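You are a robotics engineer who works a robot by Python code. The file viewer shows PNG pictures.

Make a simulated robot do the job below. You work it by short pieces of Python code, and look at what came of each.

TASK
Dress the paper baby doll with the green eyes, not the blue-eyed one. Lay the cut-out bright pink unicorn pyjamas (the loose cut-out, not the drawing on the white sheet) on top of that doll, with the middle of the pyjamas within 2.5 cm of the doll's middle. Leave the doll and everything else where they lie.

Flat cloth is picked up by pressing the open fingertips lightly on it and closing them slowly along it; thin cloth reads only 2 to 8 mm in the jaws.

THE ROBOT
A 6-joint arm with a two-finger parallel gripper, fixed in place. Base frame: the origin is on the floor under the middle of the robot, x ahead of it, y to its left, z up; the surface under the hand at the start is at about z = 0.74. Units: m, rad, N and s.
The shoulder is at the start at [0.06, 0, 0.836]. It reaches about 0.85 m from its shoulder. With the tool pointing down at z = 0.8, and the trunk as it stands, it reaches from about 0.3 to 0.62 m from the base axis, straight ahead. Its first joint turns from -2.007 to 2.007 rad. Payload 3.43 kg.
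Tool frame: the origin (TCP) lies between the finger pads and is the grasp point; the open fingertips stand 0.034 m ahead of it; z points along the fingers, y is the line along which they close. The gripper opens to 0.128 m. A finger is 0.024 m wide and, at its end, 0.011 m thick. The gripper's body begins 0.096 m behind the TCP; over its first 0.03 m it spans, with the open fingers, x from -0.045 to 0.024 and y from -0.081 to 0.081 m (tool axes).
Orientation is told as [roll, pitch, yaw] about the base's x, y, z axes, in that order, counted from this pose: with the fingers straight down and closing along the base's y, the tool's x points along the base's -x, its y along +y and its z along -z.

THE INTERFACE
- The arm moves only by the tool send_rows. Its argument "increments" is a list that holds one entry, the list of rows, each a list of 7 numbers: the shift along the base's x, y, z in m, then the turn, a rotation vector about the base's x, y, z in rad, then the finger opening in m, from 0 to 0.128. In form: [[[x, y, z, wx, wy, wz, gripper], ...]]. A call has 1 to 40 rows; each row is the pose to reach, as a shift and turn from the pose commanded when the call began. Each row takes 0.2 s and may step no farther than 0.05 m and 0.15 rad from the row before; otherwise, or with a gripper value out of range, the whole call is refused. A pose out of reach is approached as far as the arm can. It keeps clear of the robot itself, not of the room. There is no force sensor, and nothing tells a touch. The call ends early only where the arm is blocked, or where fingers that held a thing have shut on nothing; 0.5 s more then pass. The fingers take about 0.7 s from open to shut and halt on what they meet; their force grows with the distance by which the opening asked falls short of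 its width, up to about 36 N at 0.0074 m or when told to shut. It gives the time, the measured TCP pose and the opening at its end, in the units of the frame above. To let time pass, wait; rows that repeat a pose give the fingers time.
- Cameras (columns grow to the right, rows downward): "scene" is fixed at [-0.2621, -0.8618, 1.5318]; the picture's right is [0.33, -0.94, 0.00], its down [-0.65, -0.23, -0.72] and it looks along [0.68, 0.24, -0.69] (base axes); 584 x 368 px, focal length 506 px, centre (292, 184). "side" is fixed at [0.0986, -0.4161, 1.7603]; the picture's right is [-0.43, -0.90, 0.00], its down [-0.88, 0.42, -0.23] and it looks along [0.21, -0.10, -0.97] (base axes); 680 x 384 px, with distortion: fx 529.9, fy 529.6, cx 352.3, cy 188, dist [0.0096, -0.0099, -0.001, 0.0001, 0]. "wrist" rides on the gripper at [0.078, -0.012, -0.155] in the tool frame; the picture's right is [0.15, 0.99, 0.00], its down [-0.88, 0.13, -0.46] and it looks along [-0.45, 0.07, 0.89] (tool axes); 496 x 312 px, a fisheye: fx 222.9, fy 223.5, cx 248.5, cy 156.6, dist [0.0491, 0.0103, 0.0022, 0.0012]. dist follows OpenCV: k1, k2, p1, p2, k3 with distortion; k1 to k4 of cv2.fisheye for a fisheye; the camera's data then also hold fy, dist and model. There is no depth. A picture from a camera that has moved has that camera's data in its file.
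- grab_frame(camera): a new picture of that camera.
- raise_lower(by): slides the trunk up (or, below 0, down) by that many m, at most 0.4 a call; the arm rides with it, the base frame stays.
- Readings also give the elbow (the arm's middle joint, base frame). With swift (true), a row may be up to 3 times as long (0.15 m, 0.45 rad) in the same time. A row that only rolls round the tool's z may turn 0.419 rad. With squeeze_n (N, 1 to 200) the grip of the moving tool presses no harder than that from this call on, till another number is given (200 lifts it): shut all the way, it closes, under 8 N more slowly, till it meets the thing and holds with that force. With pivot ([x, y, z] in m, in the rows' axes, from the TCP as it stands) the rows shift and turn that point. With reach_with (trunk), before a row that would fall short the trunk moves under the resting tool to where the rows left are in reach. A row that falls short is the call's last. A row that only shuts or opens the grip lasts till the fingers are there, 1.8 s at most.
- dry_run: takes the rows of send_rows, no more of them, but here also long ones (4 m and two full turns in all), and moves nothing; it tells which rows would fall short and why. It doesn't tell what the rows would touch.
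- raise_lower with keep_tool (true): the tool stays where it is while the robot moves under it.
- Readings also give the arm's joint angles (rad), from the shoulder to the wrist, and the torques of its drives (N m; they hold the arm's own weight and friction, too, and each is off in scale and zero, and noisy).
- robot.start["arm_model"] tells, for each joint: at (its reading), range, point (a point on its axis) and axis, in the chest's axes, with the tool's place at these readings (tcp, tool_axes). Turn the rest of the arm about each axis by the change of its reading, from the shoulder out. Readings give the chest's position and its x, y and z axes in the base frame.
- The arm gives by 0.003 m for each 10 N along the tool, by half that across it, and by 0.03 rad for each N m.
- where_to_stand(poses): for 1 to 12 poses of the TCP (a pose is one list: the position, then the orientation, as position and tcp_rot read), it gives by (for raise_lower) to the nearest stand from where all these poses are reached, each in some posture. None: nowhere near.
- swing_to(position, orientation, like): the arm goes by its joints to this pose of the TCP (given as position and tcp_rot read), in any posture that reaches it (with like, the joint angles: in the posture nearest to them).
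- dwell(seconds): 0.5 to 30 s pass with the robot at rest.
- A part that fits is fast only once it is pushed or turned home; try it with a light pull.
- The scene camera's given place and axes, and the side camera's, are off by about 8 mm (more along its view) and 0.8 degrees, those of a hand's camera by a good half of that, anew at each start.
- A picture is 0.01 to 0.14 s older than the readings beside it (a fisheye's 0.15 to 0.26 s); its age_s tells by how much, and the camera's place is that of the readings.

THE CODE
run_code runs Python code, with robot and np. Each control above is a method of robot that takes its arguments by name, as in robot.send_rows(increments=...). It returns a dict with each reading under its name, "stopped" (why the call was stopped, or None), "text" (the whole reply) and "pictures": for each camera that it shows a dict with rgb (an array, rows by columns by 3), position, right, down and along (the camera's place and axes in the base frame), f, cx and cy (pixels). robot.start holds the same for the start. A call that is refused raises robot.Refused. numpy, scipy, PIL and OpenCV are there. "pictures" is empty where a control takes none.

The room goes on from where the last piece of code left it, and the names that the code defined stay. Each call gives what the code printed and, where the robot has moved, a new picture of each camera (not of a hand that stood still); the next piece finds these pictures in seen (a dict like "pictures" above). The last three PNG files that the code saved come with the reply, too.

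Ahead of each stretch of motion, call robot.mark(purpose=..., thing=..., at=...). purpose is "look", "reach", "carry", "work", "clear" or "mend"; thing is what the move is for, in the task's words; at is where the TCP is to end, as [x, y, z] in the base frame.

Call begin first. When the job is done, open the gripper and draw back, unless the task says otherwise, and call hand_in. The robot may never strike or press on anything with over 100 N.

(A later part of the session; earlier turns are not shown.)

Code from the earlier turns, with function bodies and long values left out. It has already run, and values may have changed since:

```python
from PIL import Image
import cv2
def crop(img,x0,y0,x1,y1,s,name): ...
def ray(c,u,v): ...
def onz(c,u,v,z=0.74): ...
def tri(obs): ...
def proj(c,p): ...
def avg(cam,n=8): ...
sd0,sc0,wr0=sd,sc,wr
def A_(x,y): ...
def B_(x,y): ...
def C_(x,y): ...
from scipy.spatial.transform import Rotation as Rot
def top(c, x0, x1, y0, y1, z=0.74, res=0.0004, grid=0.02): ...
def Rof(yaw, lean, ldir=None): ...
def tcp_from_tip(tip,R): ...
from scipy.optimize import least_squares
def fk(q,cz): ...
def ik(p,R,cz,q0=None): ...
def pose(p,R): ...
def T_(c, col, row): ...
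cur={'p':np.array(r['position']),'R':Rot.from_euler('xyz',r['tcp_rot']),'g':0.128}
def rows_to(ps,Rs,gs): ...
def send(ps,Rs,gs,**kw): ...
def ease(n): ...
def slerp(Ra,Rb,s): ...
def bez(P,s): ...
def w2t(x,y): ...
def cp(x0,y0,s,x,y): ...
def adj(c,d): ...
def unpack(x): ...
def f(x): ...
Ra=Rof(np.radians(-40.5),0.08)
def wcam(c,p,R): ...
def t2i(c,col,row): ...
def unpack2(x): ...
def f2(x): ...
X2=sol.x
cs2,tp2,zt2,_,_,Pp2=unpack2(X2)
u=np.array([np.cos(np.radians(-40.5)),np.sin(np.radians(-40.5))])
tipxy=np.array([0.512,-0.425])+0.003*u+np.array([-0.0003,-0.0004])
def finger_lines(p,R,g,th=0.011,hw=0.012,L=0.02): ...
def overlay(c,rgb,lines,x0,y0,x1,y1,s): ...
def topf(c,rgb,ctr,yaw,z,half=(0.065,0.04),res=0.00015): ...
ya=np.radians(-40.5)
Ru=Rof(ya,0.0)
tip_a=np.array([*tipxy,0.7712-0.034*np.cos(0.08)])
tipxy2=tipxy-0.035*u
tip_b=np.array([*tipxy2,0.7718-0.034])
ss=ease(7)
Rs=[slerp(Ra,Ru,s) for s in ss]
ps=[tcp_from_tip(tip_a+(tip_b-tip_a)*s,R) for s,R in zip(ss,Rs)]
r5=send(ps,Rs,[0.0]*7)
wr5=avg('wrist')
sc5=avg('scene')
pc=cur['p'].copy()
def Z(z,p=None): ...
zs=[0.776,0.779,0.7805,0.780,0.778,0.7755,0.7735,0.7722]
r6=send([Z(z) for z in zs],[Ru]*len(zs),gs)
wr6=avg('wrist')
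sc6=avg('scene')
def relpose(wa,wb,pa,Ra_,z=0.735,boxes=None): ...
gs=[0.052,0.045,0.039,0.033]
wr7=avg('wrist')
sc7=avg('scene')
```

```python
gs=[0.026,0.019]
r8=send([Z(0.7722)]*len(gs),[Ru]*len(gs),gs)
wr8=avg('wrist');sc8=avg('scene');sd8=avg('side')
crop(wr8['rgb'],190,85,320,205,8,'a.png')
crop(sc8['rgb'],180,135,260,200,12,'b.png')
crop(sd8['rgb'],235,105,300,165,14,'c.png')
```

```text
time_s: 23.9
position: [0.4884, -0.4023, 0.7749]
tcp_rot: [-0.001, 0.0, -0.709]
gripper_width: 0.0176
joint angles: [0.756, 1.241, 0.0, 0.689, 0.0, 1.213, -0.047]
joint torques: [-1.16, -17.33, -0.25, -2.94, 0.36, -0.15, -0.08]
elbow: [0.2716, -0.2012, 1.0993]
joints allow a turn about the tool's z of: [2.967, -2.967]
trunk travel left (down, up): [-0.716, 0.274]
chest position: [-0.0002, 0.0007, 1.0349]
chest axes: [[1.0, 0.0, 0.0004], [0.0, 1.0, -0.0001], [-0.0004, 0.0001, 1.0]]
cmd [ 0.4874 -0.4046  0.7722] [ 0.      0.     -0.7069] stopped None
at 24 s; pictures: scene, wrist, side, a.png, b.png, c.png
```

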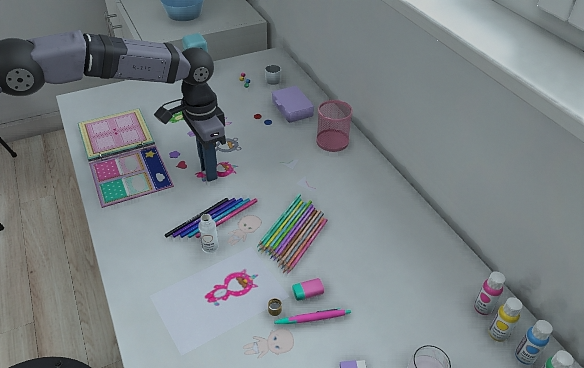

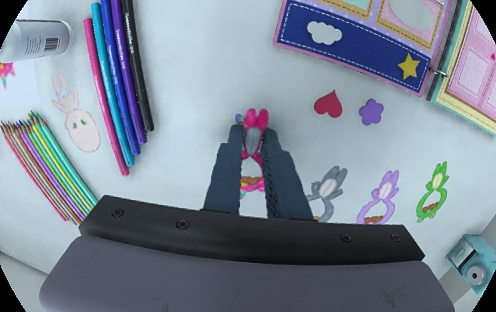

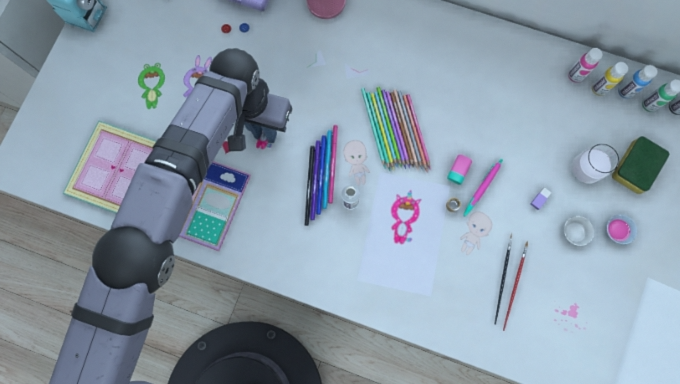

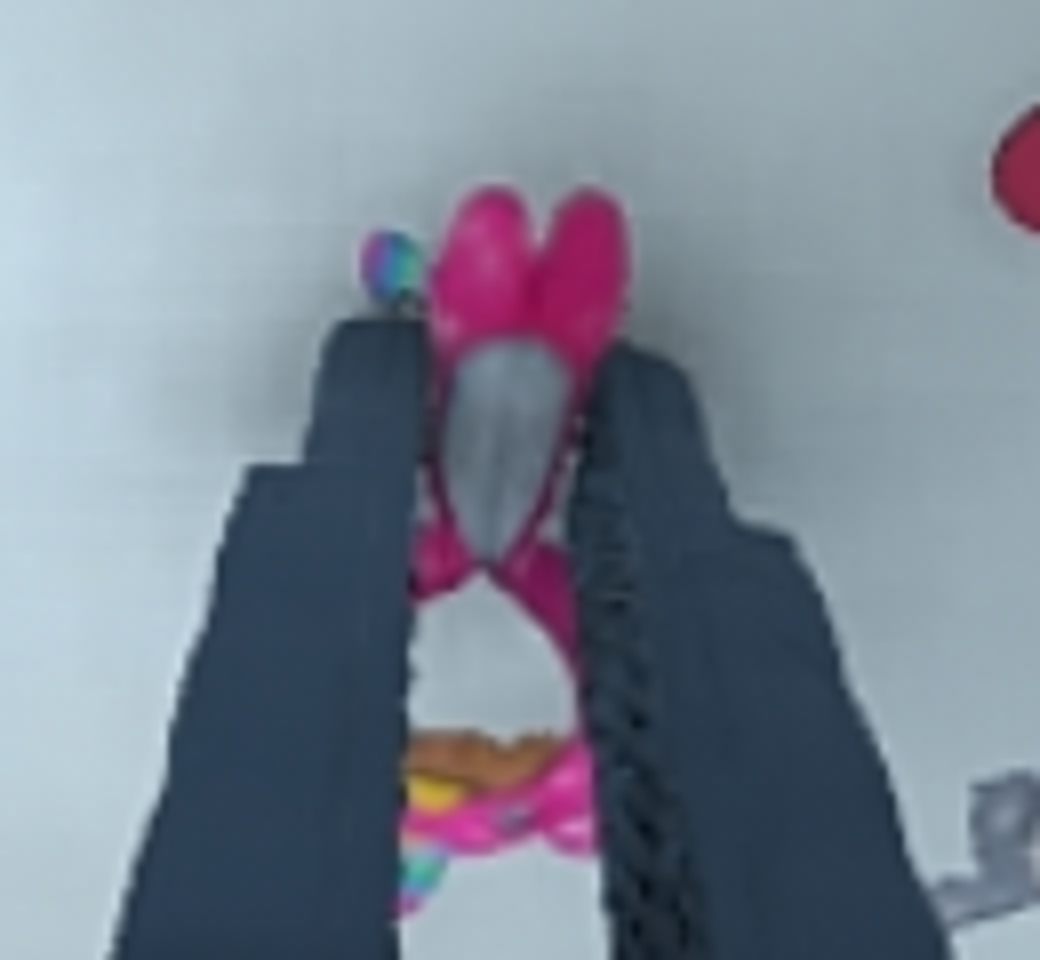

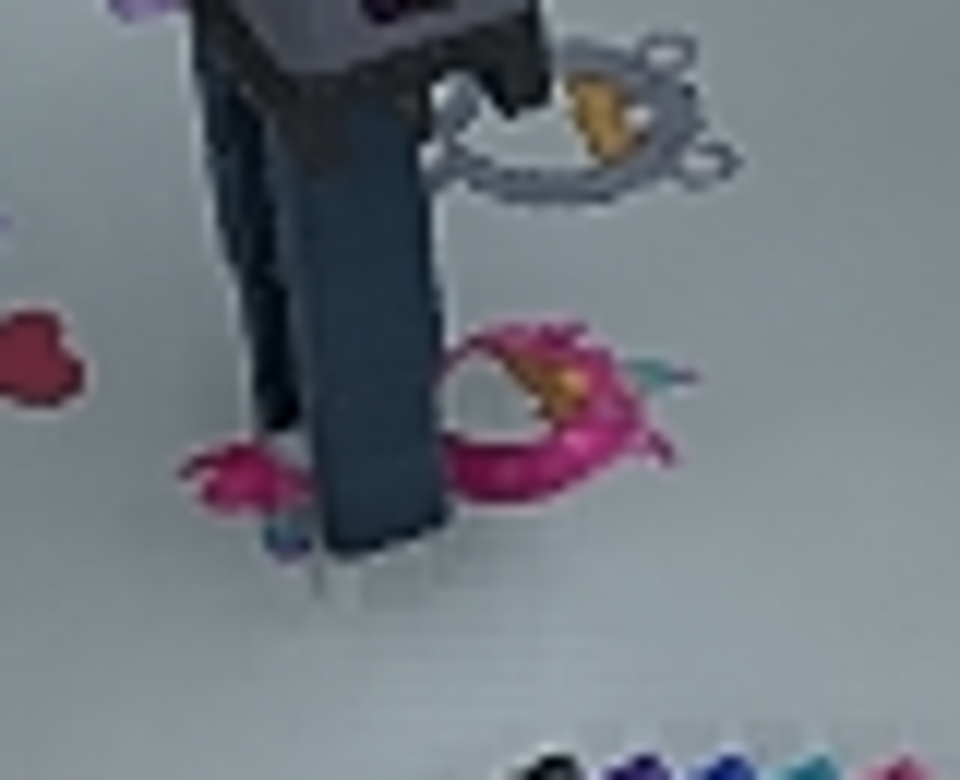

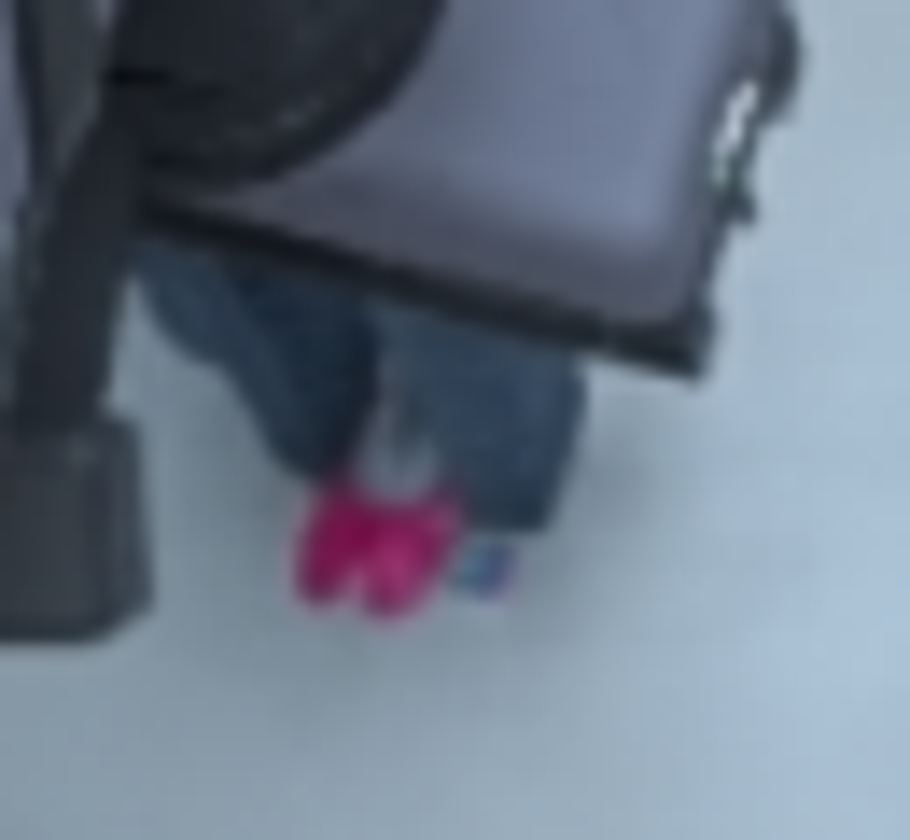

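```python
yb=np.radians(-14.5);Rb=Rof(yb,0.10,np.radians(-25))
tipB=np.array([0.3487,-0.5452,0.7445]);pB=tcp_from_tip(tipB,Rb)
print(ik(pB,Rb,1.0355),ik(pB+[0,0,.03],Rb,1.0355))
robot.mark(purpose='carry',thing='cut-out bright pink unicorn pyjamas',at=[float(x) for x in pB])
pc=cur['p'].copy();pl=pc+[-0.004,-0.005,0.028]
ss=ease(6)
r9=send([bez([pc,pc+[0,0,.018],pl],s) for s in ss],[Ru]*6,[0.019]*6)
wr9=avg('wrist');sc9=avg('scene')
crop(wr9['rgb'],190,85,320,205,8,'a.png')
crop(sc9['rgb'],180,130,260,195,12,'b.png')
```

```text
(array([ 1.1127,  1.2868,  0.5869,  0.0674,  1.1905, -0.8822]), np.float64(1.6821868297087645e-10)) (array([ 1.1127,  1.2401,  0.5796,  0.0661,  1.2444, -0.8784]), np.float64(7.819167333718374e-11))
time_s: 25.4
position: [0.4841, -0.409, 0.8009]
tcp_rot: [-0.001, 0.002, -0.709]
gripper_width: 0.0177
joint angles: [0.768, 1.203, 0.0, 0.675, 0.0, 1.265, -0.059]
joint torques: [-0.11, -18.26, -0.44, -4.01, 0.01, 0.22, -0.05]
elbow: [0.2699, -0.1978, 1.1088]
joints allow a turn about the tool's z of: [2.967, -2.793]
trunk travel left (down, up): [-0.716, 0.274]
chest position: [0.0002, 0.0006, 1.0348]
chest axes: [[1.0, 0.0, 0.0], [0.0, 1.0, 0.0], [0.0, 0.0, 1.0]]
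cmd [ 0.4834 -0.4096  0.8002] [ 0.      0.     -0.7069] stopped None
at 25 s; pictures: scene, wrist, side, a.png, b.png
```

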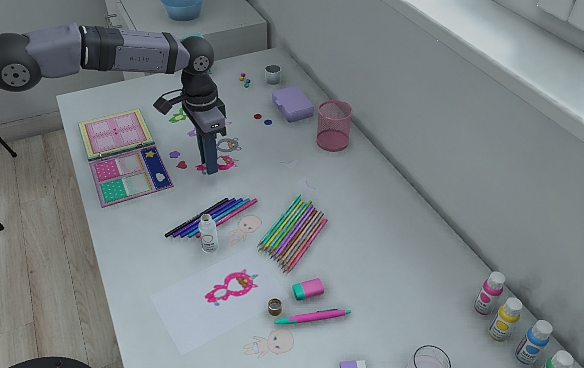

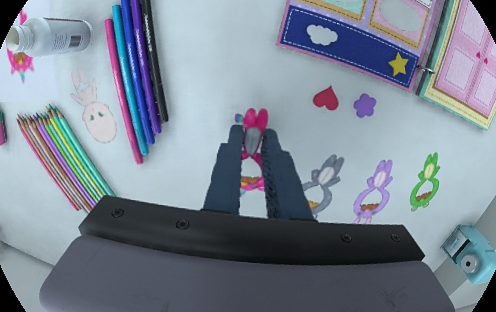

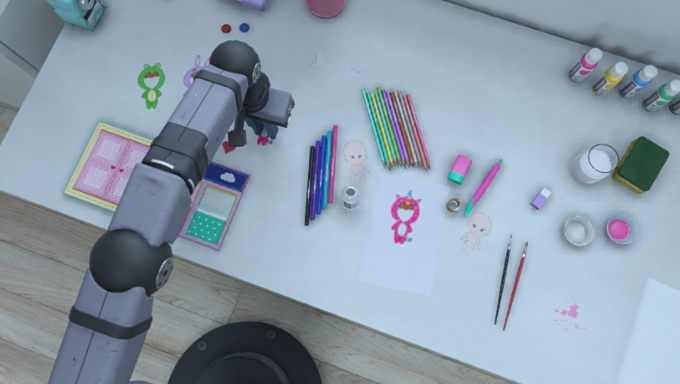

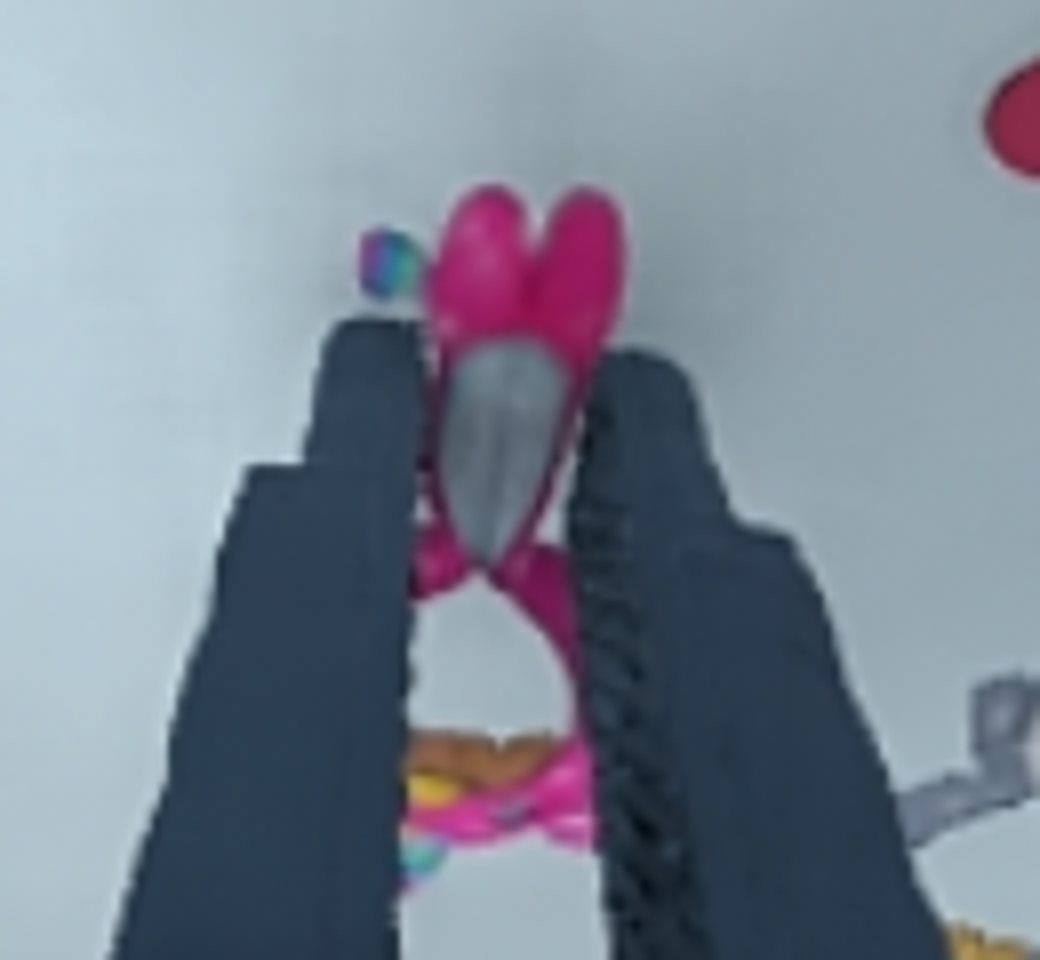

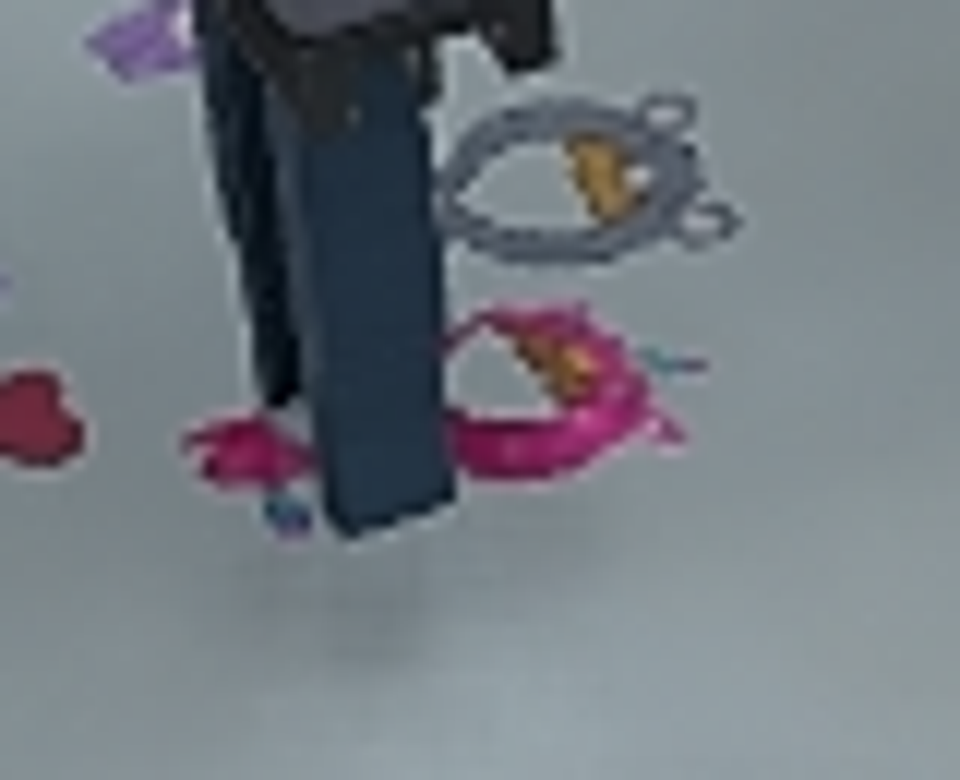

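```python
pc=cur['p'].copy();ph=pB+[0,0,0.013]
ss=ease(15)
ps=[bez([pc,pc+[-0.035,-0.055,0.022],ph+[0.035,0.018,0.032],ph],s) for s in ss];Rs=[slerp(Ru,Rb,s) for s in ss]
print([round(float(ik(p,R,1.0355)[0][2]),2) for p,R in zip(ps,Rs)])
d=robot.dry_run(increments=[rows_to(ps,Rs,[0.019]*15)]);print(d['text'])
if 'every row is in reach' in d['text']:
    r10=send(ps,Rs,[0.019]*15)
    wr10=avg('wrist');sc10=avg('scene');sd10=avg('side')
    crop(wr10['rgb'],180,60,340,205,7,'a.png')
    L=finger_lines(ph,Rb,0.0177)
    Image.fromarray(overlay(cs2[1],sc10['rgb'],[],190,185,280,260,12)).save('b.png')
    c10=adj(wcam(wr10,ph,Rb),X2[12:18])
    Image.fromarray(np.hstack([topf(cs2[0],sd0['rgb'],tipB[:2],yb,zt2,half=(.075,.05),res=.0002),topf(c10,wr10['rgb'],tipB[:2],yb,zt2,half=(.075,.05),res=.0002),topf(adj(wcam(wr6,np.array([*tipxy2,0.7743]),Ru),X2[12:18]),wr6['rgb'],tipxy2,ya,zt2,half=(.075,.05),res=.0002)])).save('c.png')
```

```text
[0.67, 0.66, 0.65, 0.64, 0.63, 0.61, 0.6, 0.58, 0.57, 0.56, 0.56, 0.57, 0.58, 0.58, 0.59]
every row is in reach
time_s: 28.8
position: [0.3462, -0.5444, 0.7909]
tcp_rot: [-0.015, -0.099, -0.256]
gripper_width: 0.0177
joint angles: [1.112, 1.267, 0.0, 0.579, 0.07, 1.22, -0.878]
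joint torques: [0.09, -19.08, -0.34, -3.78, 0.11, -0.1, -0.08]
elbow: [0.1915, -0.2631, 1.0897]
joints allow a turn about the tool's z of: [3.84, -2.094]
trunk travel left (down, up): [-0.716, 0.274]
chest position: [0.0002, 0.0006, 1.0348]
chest axes: [[1.0, 0.0, 0.0], [0.0, 1.0, 0.0], [0.0, 0.0, 1.0]]
cmd [ 0.3456 -0.5438  0.7913] [-0.0183 -0.0983 -0.2522] stopped None
at 29 s; pictures: scene, wrist, side, a.png, b.png, c.png
```

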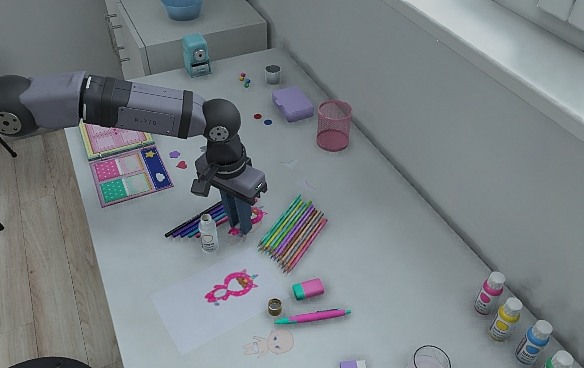

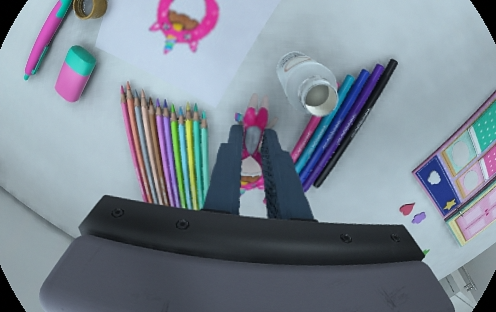

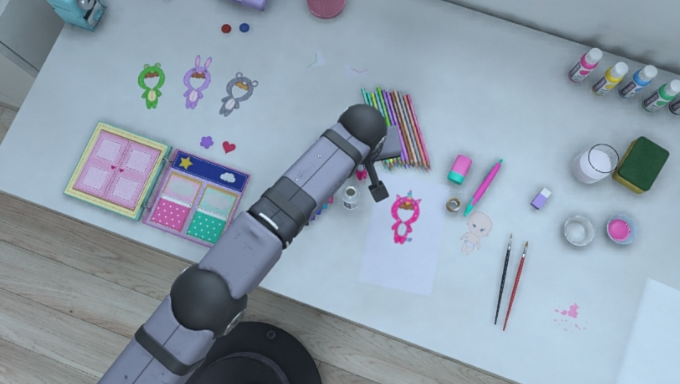

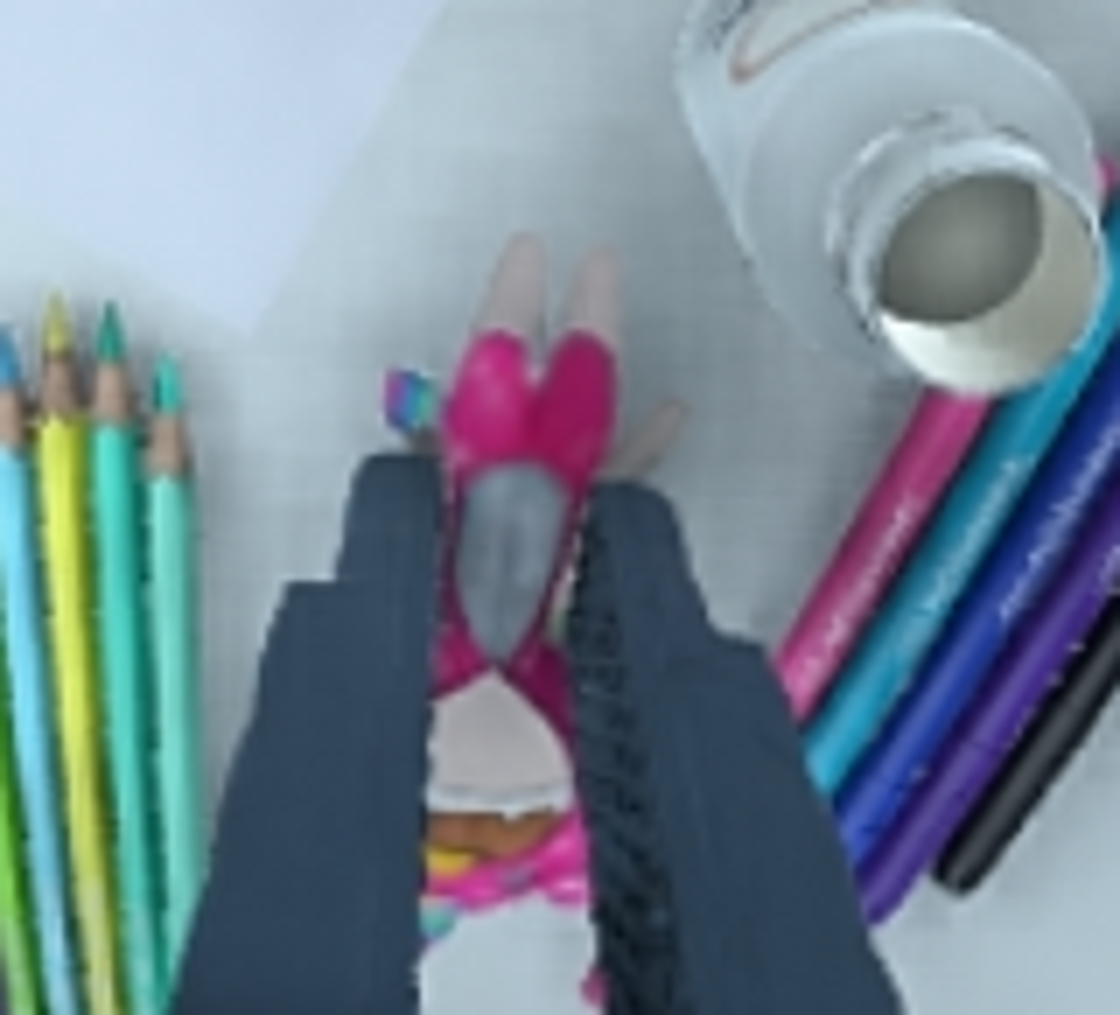

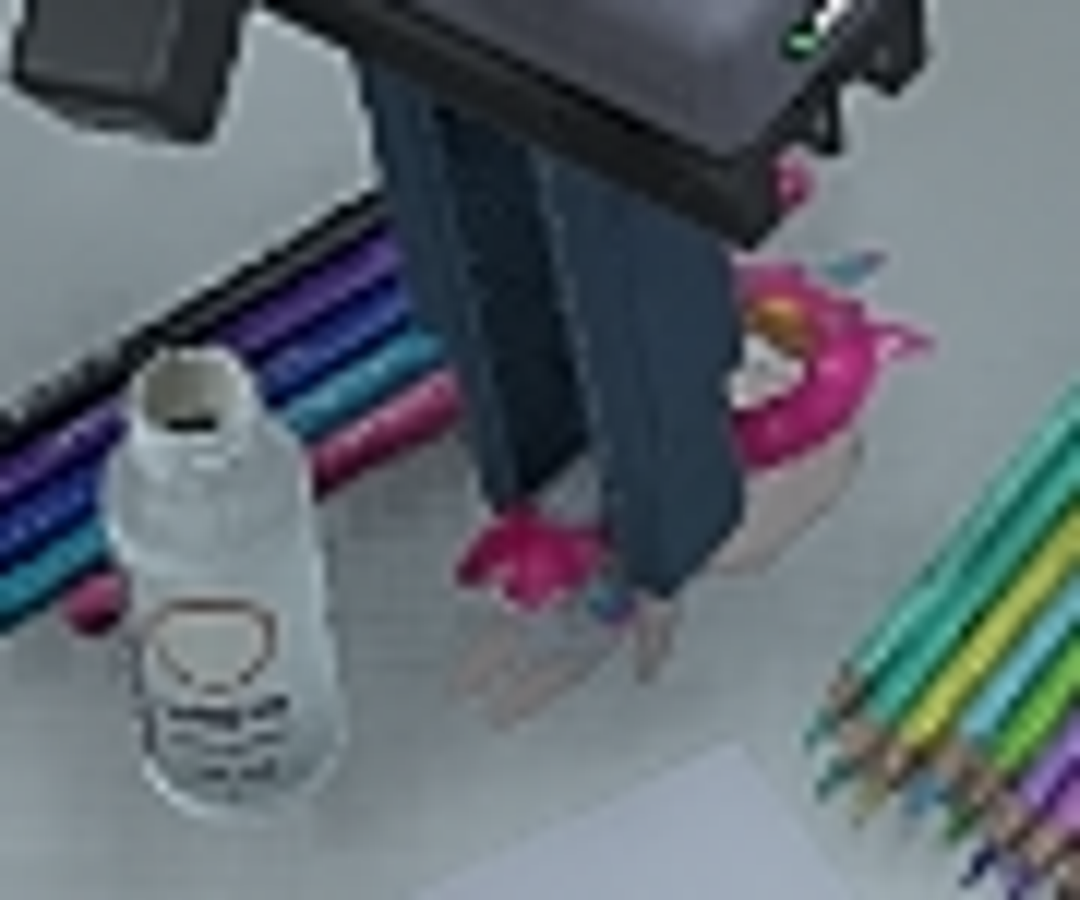

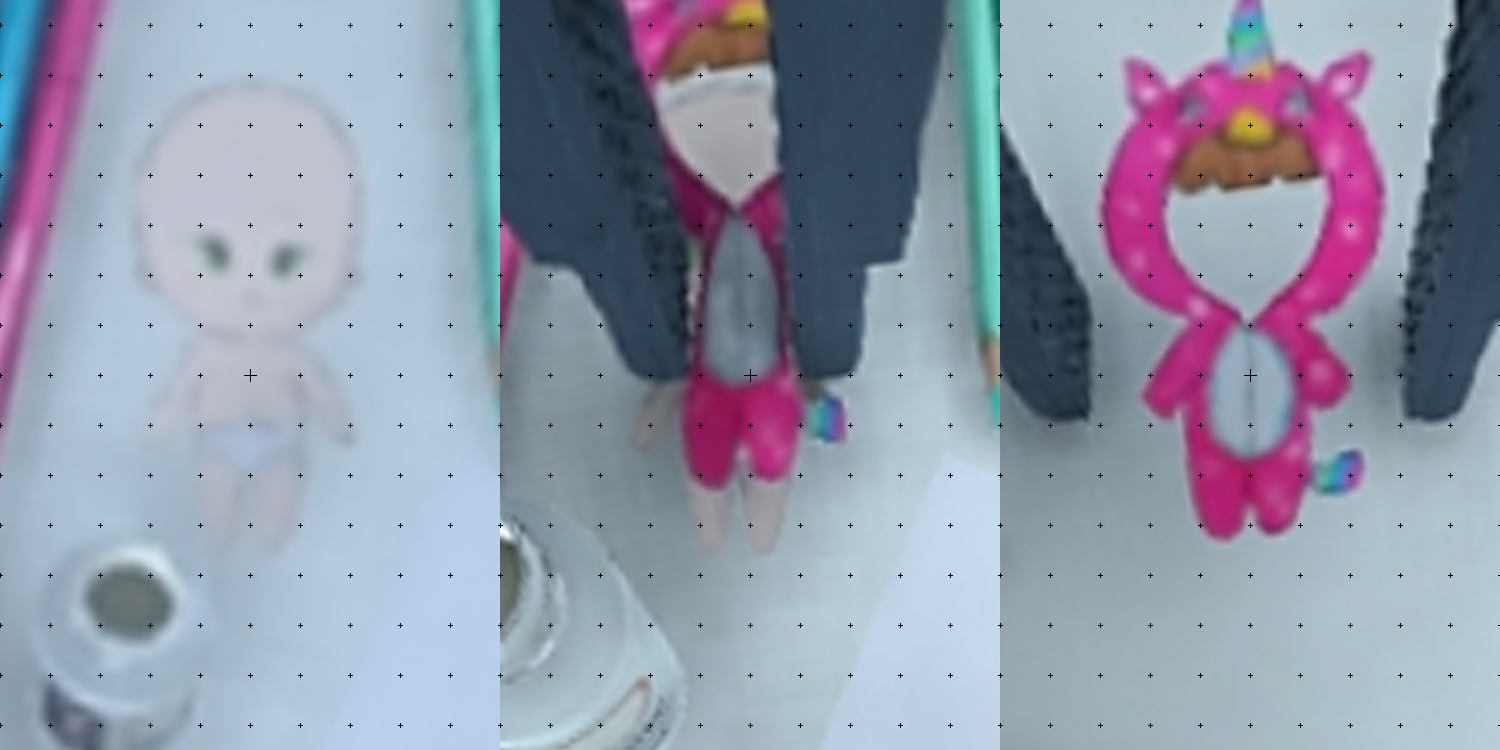

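```python
ub=np.array([np.cos(yb),np.sin(yb),0]);vb=np.array([-ub[1],ub[0],0])
tipB2=tipB-0.0028*ub+0.002*vb;pB2=tcp_from_tip(tipB2,Rb)
robot.mark(purpose='carry',thing='cut-out bright pink unicorn pyjamas',at=[float(x) for x in pB2])
pc=cur['p'].copy()
ps=[pc+(pB2-pc)*s for s in ease(5)]+[pB2]*4
gs=[0.019]*5+[0.027,0.035,0.043,0.051]
r11=send(ps,[Rb]*9,gs)
wr11=avg('wrist');sc11=avg('scene')
crop(wr11['rgb'],180,60,340,205,7,'a.png')
crop(sc11['rgb'],190,185,280,260,12,'b.png')
```

```text
time_s: 30.9
position: [0.3449, -0.5405, 0.7785]
tcp_rot: [-0.015, -0.099, -0.256]
gripper_width: 0.0509
joint angles: [1.114, 1.257, 0.0, 0.642, 0.072, 1.168, -0.883]
joint torques: [-0.25, -18.45, -0.37, -3.78, 0.1, -0.05, -0.09]
elbow: [0.1913, -0.2607, 1.0942]
joints allow a turn about the tool's z of: [3.84, -2.094]
trunk travel left (down, up): [-0.716, 0.274]
chest position: [0.0002, 0.0006, 1.0348]
chest axes: [[1.0, 0.0, 0.0], [0.0, 1.0, 0.0], [0.0, 0.0, 1.0]]
cmd [ 0.3434 -0.5411  0.7783] [-0.0183 -0.0983 -0.2522] stopped None
at 31 s; pictures: scene, wrist, side, a.png, b.png
```

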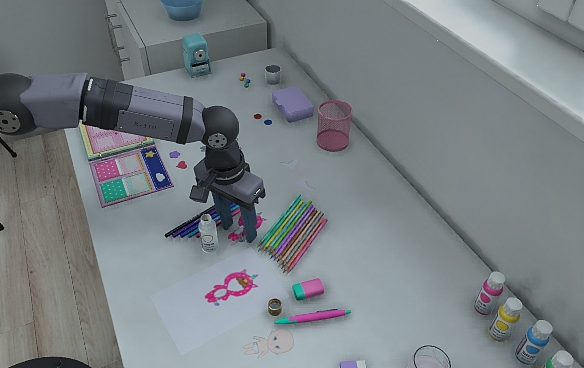

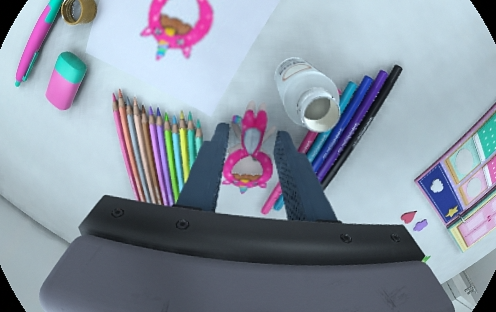

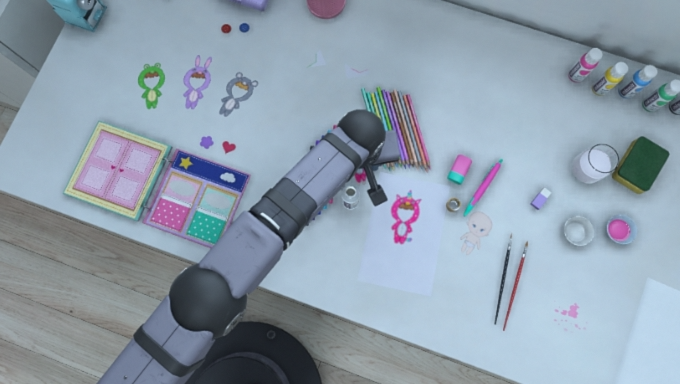

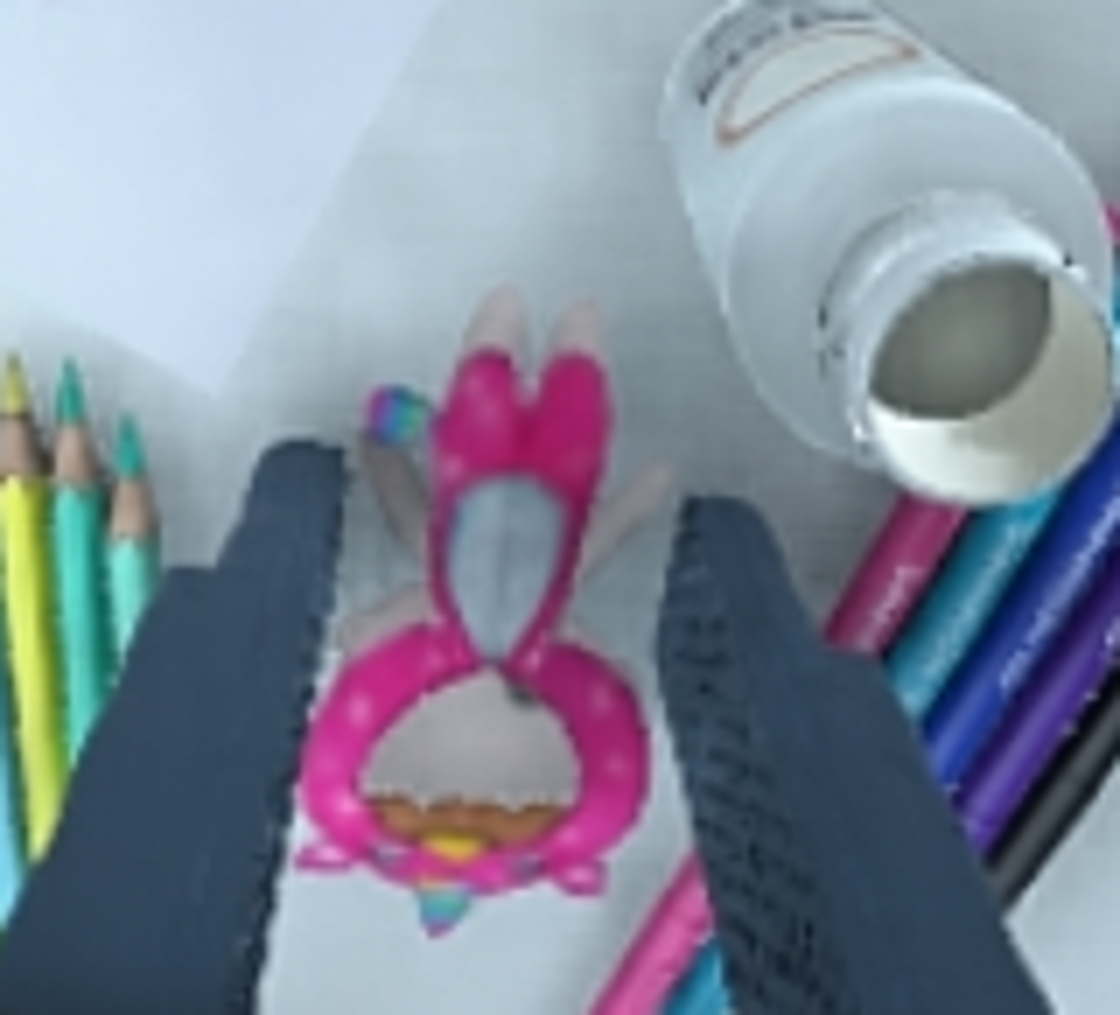

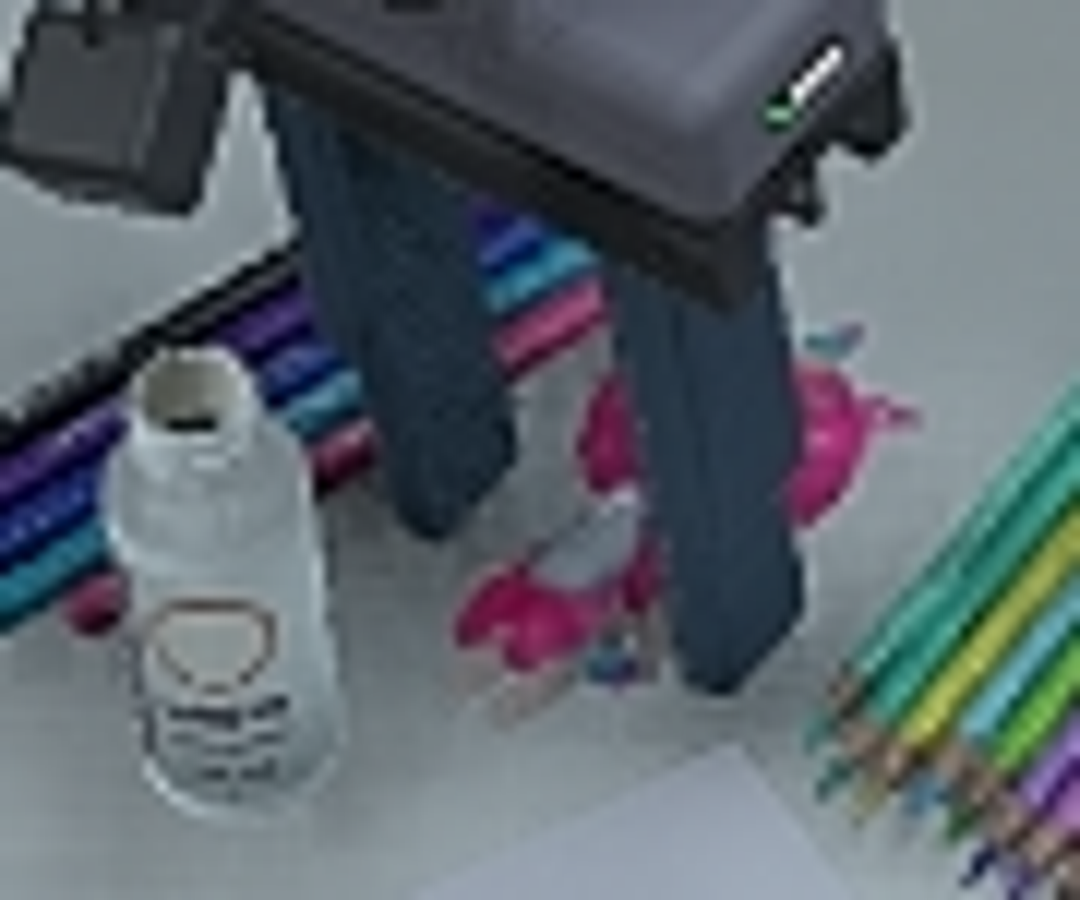

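```python
pc=cur['p'].copy();pu=pc+[0,0,0.045]
robot.mark(purpose='clear',thing='cut-out bright pink unicorn pyjamas',at=[float(x) for x in pu])
r12=send([pc+(pu-pc)*s for s in ease(6)],[Rb]*6,[0.051]*6)
wr12=avg('wrist');sc12=avg('scene');sd12=avg('side')
crop(wr12['rgb'],200,70,310,190,9,'a.png')
crop(sc12['rgb'],215,200,275,252,18,'b.png')
crop(sd12['rgb'],325,130,390,200,14,'c.png')
```

```text
time_s: 32.5
position: [0.3445, -0.5409, 0.8242]
tcp_rot: [-0.015, -0.099, -0.256]
gripper_width: 0.0509
joint angles: [1.114, 1.192, 0.0, 0.621, 0.068, 1.251, -0.876]
joint torques: [-0.1, -18.61, -0.25, -4.1, 0.13, 0.05, -0.08]
elbow: [0.1875, -0.2593, 1.1121]
joints allow a turn about the tool's z of: [3.84, -2.094]
trunk travel left (down, up): [-0.716, 0.274]
chest position: [0.0002, 0.0006, 1.0348]
chest axes: [[1.0, 0.0, 0.0], [0.0, 1.0, 0.0], [0.0, 0.0, 1.0]]
cmd [ 0.3434 -0.5411  0.8233] [-0.0183 -0.0983 -0.2522] stopped None
at 33 s; pictures: scene, wrist, side, a.png, b.png, c.png
```

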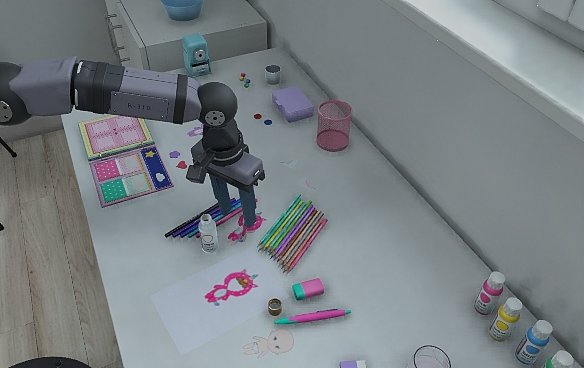

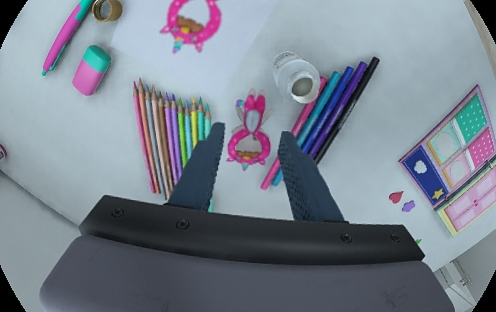

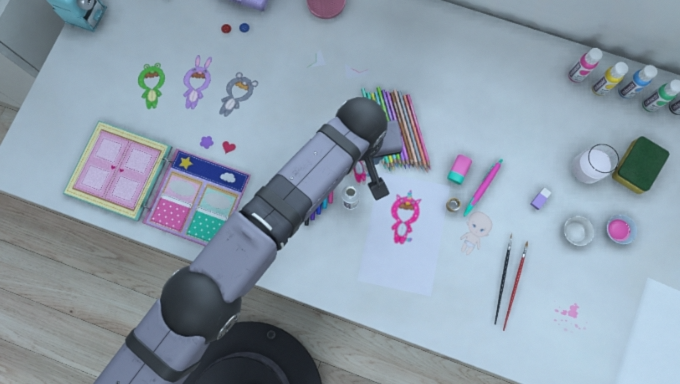

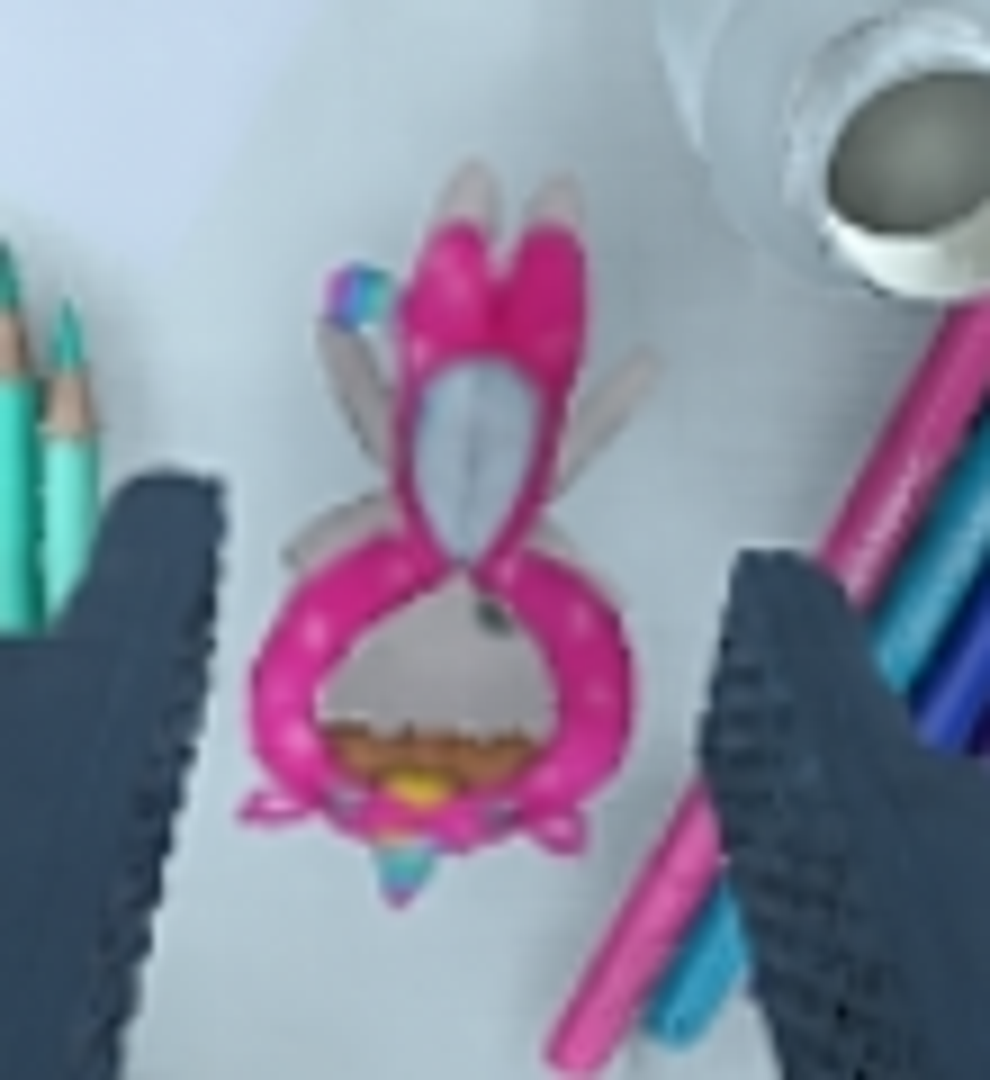

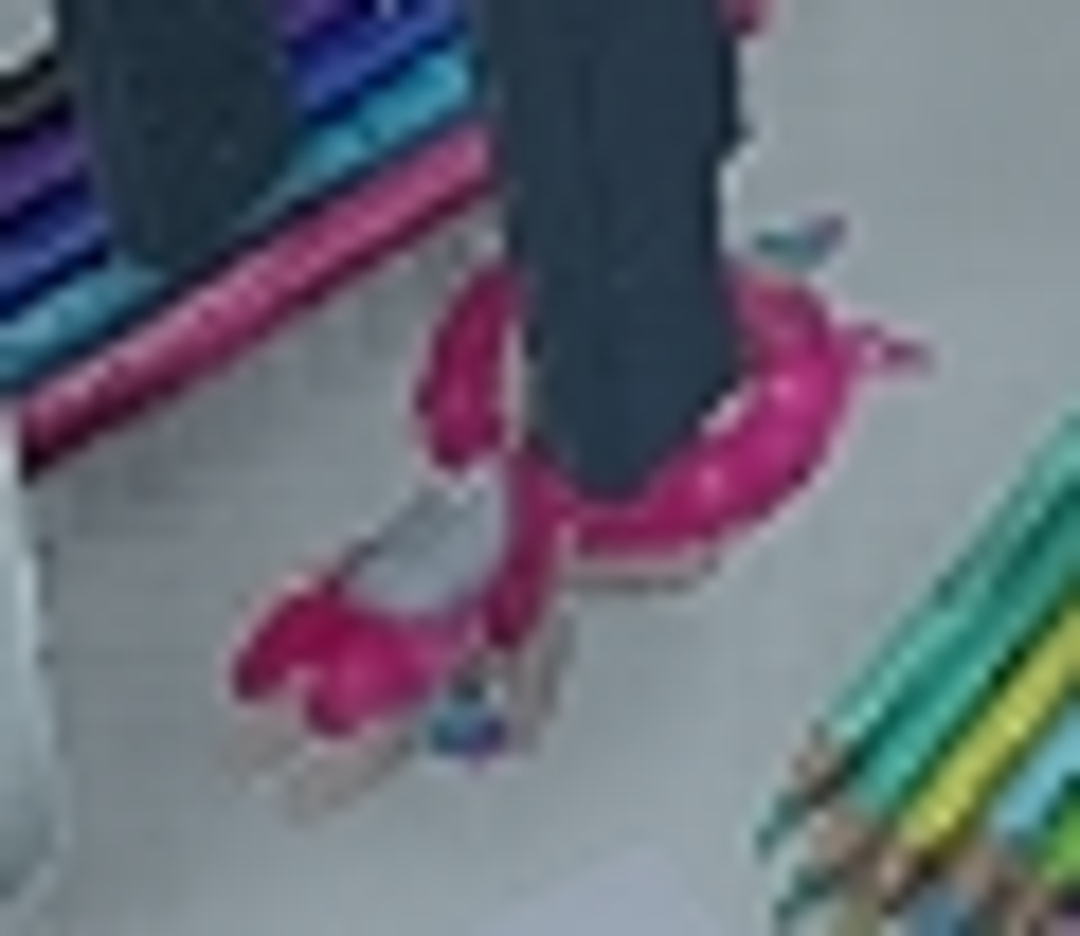

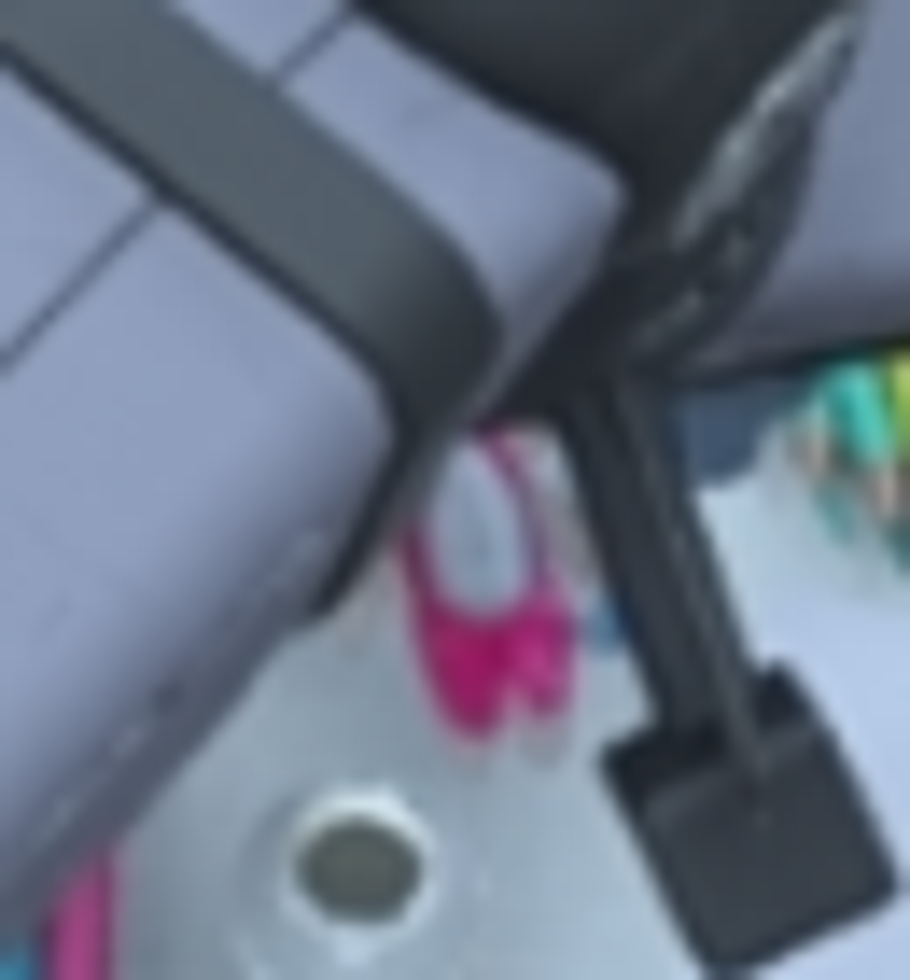

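```python
r13=robot.dwell(seconds=3)
wr13=avg('wrist');sc13=avg('scene');sd13=avg('side')
def cr(img,x0,y0,x1,y1,s): return np.array(Image.fromarray(img[y0:y1,x0:x1]).resize(((x1-x0)*s,(y1-y0)*s),Image.BICUBIC))
Image.fromarray(np.hstack([cr(w['rgb'],218,80,284,180,10) for w in (wr12,wr13)])).save('a.png')
Image.fromarray(np.hstack([cr(w['rgb'],222,205,272,250,16) for w in (sc12,sc13)])).save('b.png')
c12=adj(wcam(wr12,pu,Rb),X2[12:18])
for k,(a,b) in {'neck':((463,568),(505,455)),'belly':((475,455),(425,545)),'horn':((400,900),(840,222)),'tail':((352,297),(468,733)),'footR':((462,225),(325,728)),'footL':((552,230),(243,690)),'earR':((243,812),(930,352)),'spot':((316,633),(712,480)),'dollfootR':((472,160),(290,818)),'dollhand':((325,322),(525,745))}.items():
    print(k,tri([(c12,*cp(200,70,9,*a)),(cs2[1],*cp(215,200,18,*b))]))
```

```text
neck (array([ 0.3626, -0.5458,  0.7446]), [3.787091333225565e-05, 3.7870913332291444e-05])
belly (array([ 0.3475, -0.5426,  0.7441]), [0.0002274581322959144, 0.00022745813229603943])
horn (array([ 0.4241, -0.5622,  0.7281]), [2.8801225484749708e-05, 2.880122548465713e-05])
tail (array([ 0.3282, -0.5558,  0.7375]), [3.481819144090269e-05, 3.481819144077107e-05])
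footR (array([ 0.3198, -0.5417,  0.7418]), [0.0005229008956798729, 0.0005229008956798324])
footL (array([ 0.3209, -0.5312,  0.743 ]), [0.0004239559826545694, 0.0004239559826546513])
earR (array([ 0.4037, -0.5821,  0.733 ]), [0.00021747451524866947, 0.00021747451524880166])
spot (array([ 0.374 , -0.5668,  0.7363]), [0.0001915776508327796, 0.00019157765083286865])
dollfootR (array([ 0.3141, -0.5397,  0.732 ]), [0.00010283436598057034, 0.00010283436598050461])
dollhand (array([ 0.3331, -0.5603,  0.7317]), [2.2683124048482975e-05, 2.2683124048410947e-05])
at 36 s; pictures: scene, wrist, side, a.png, b.png
```

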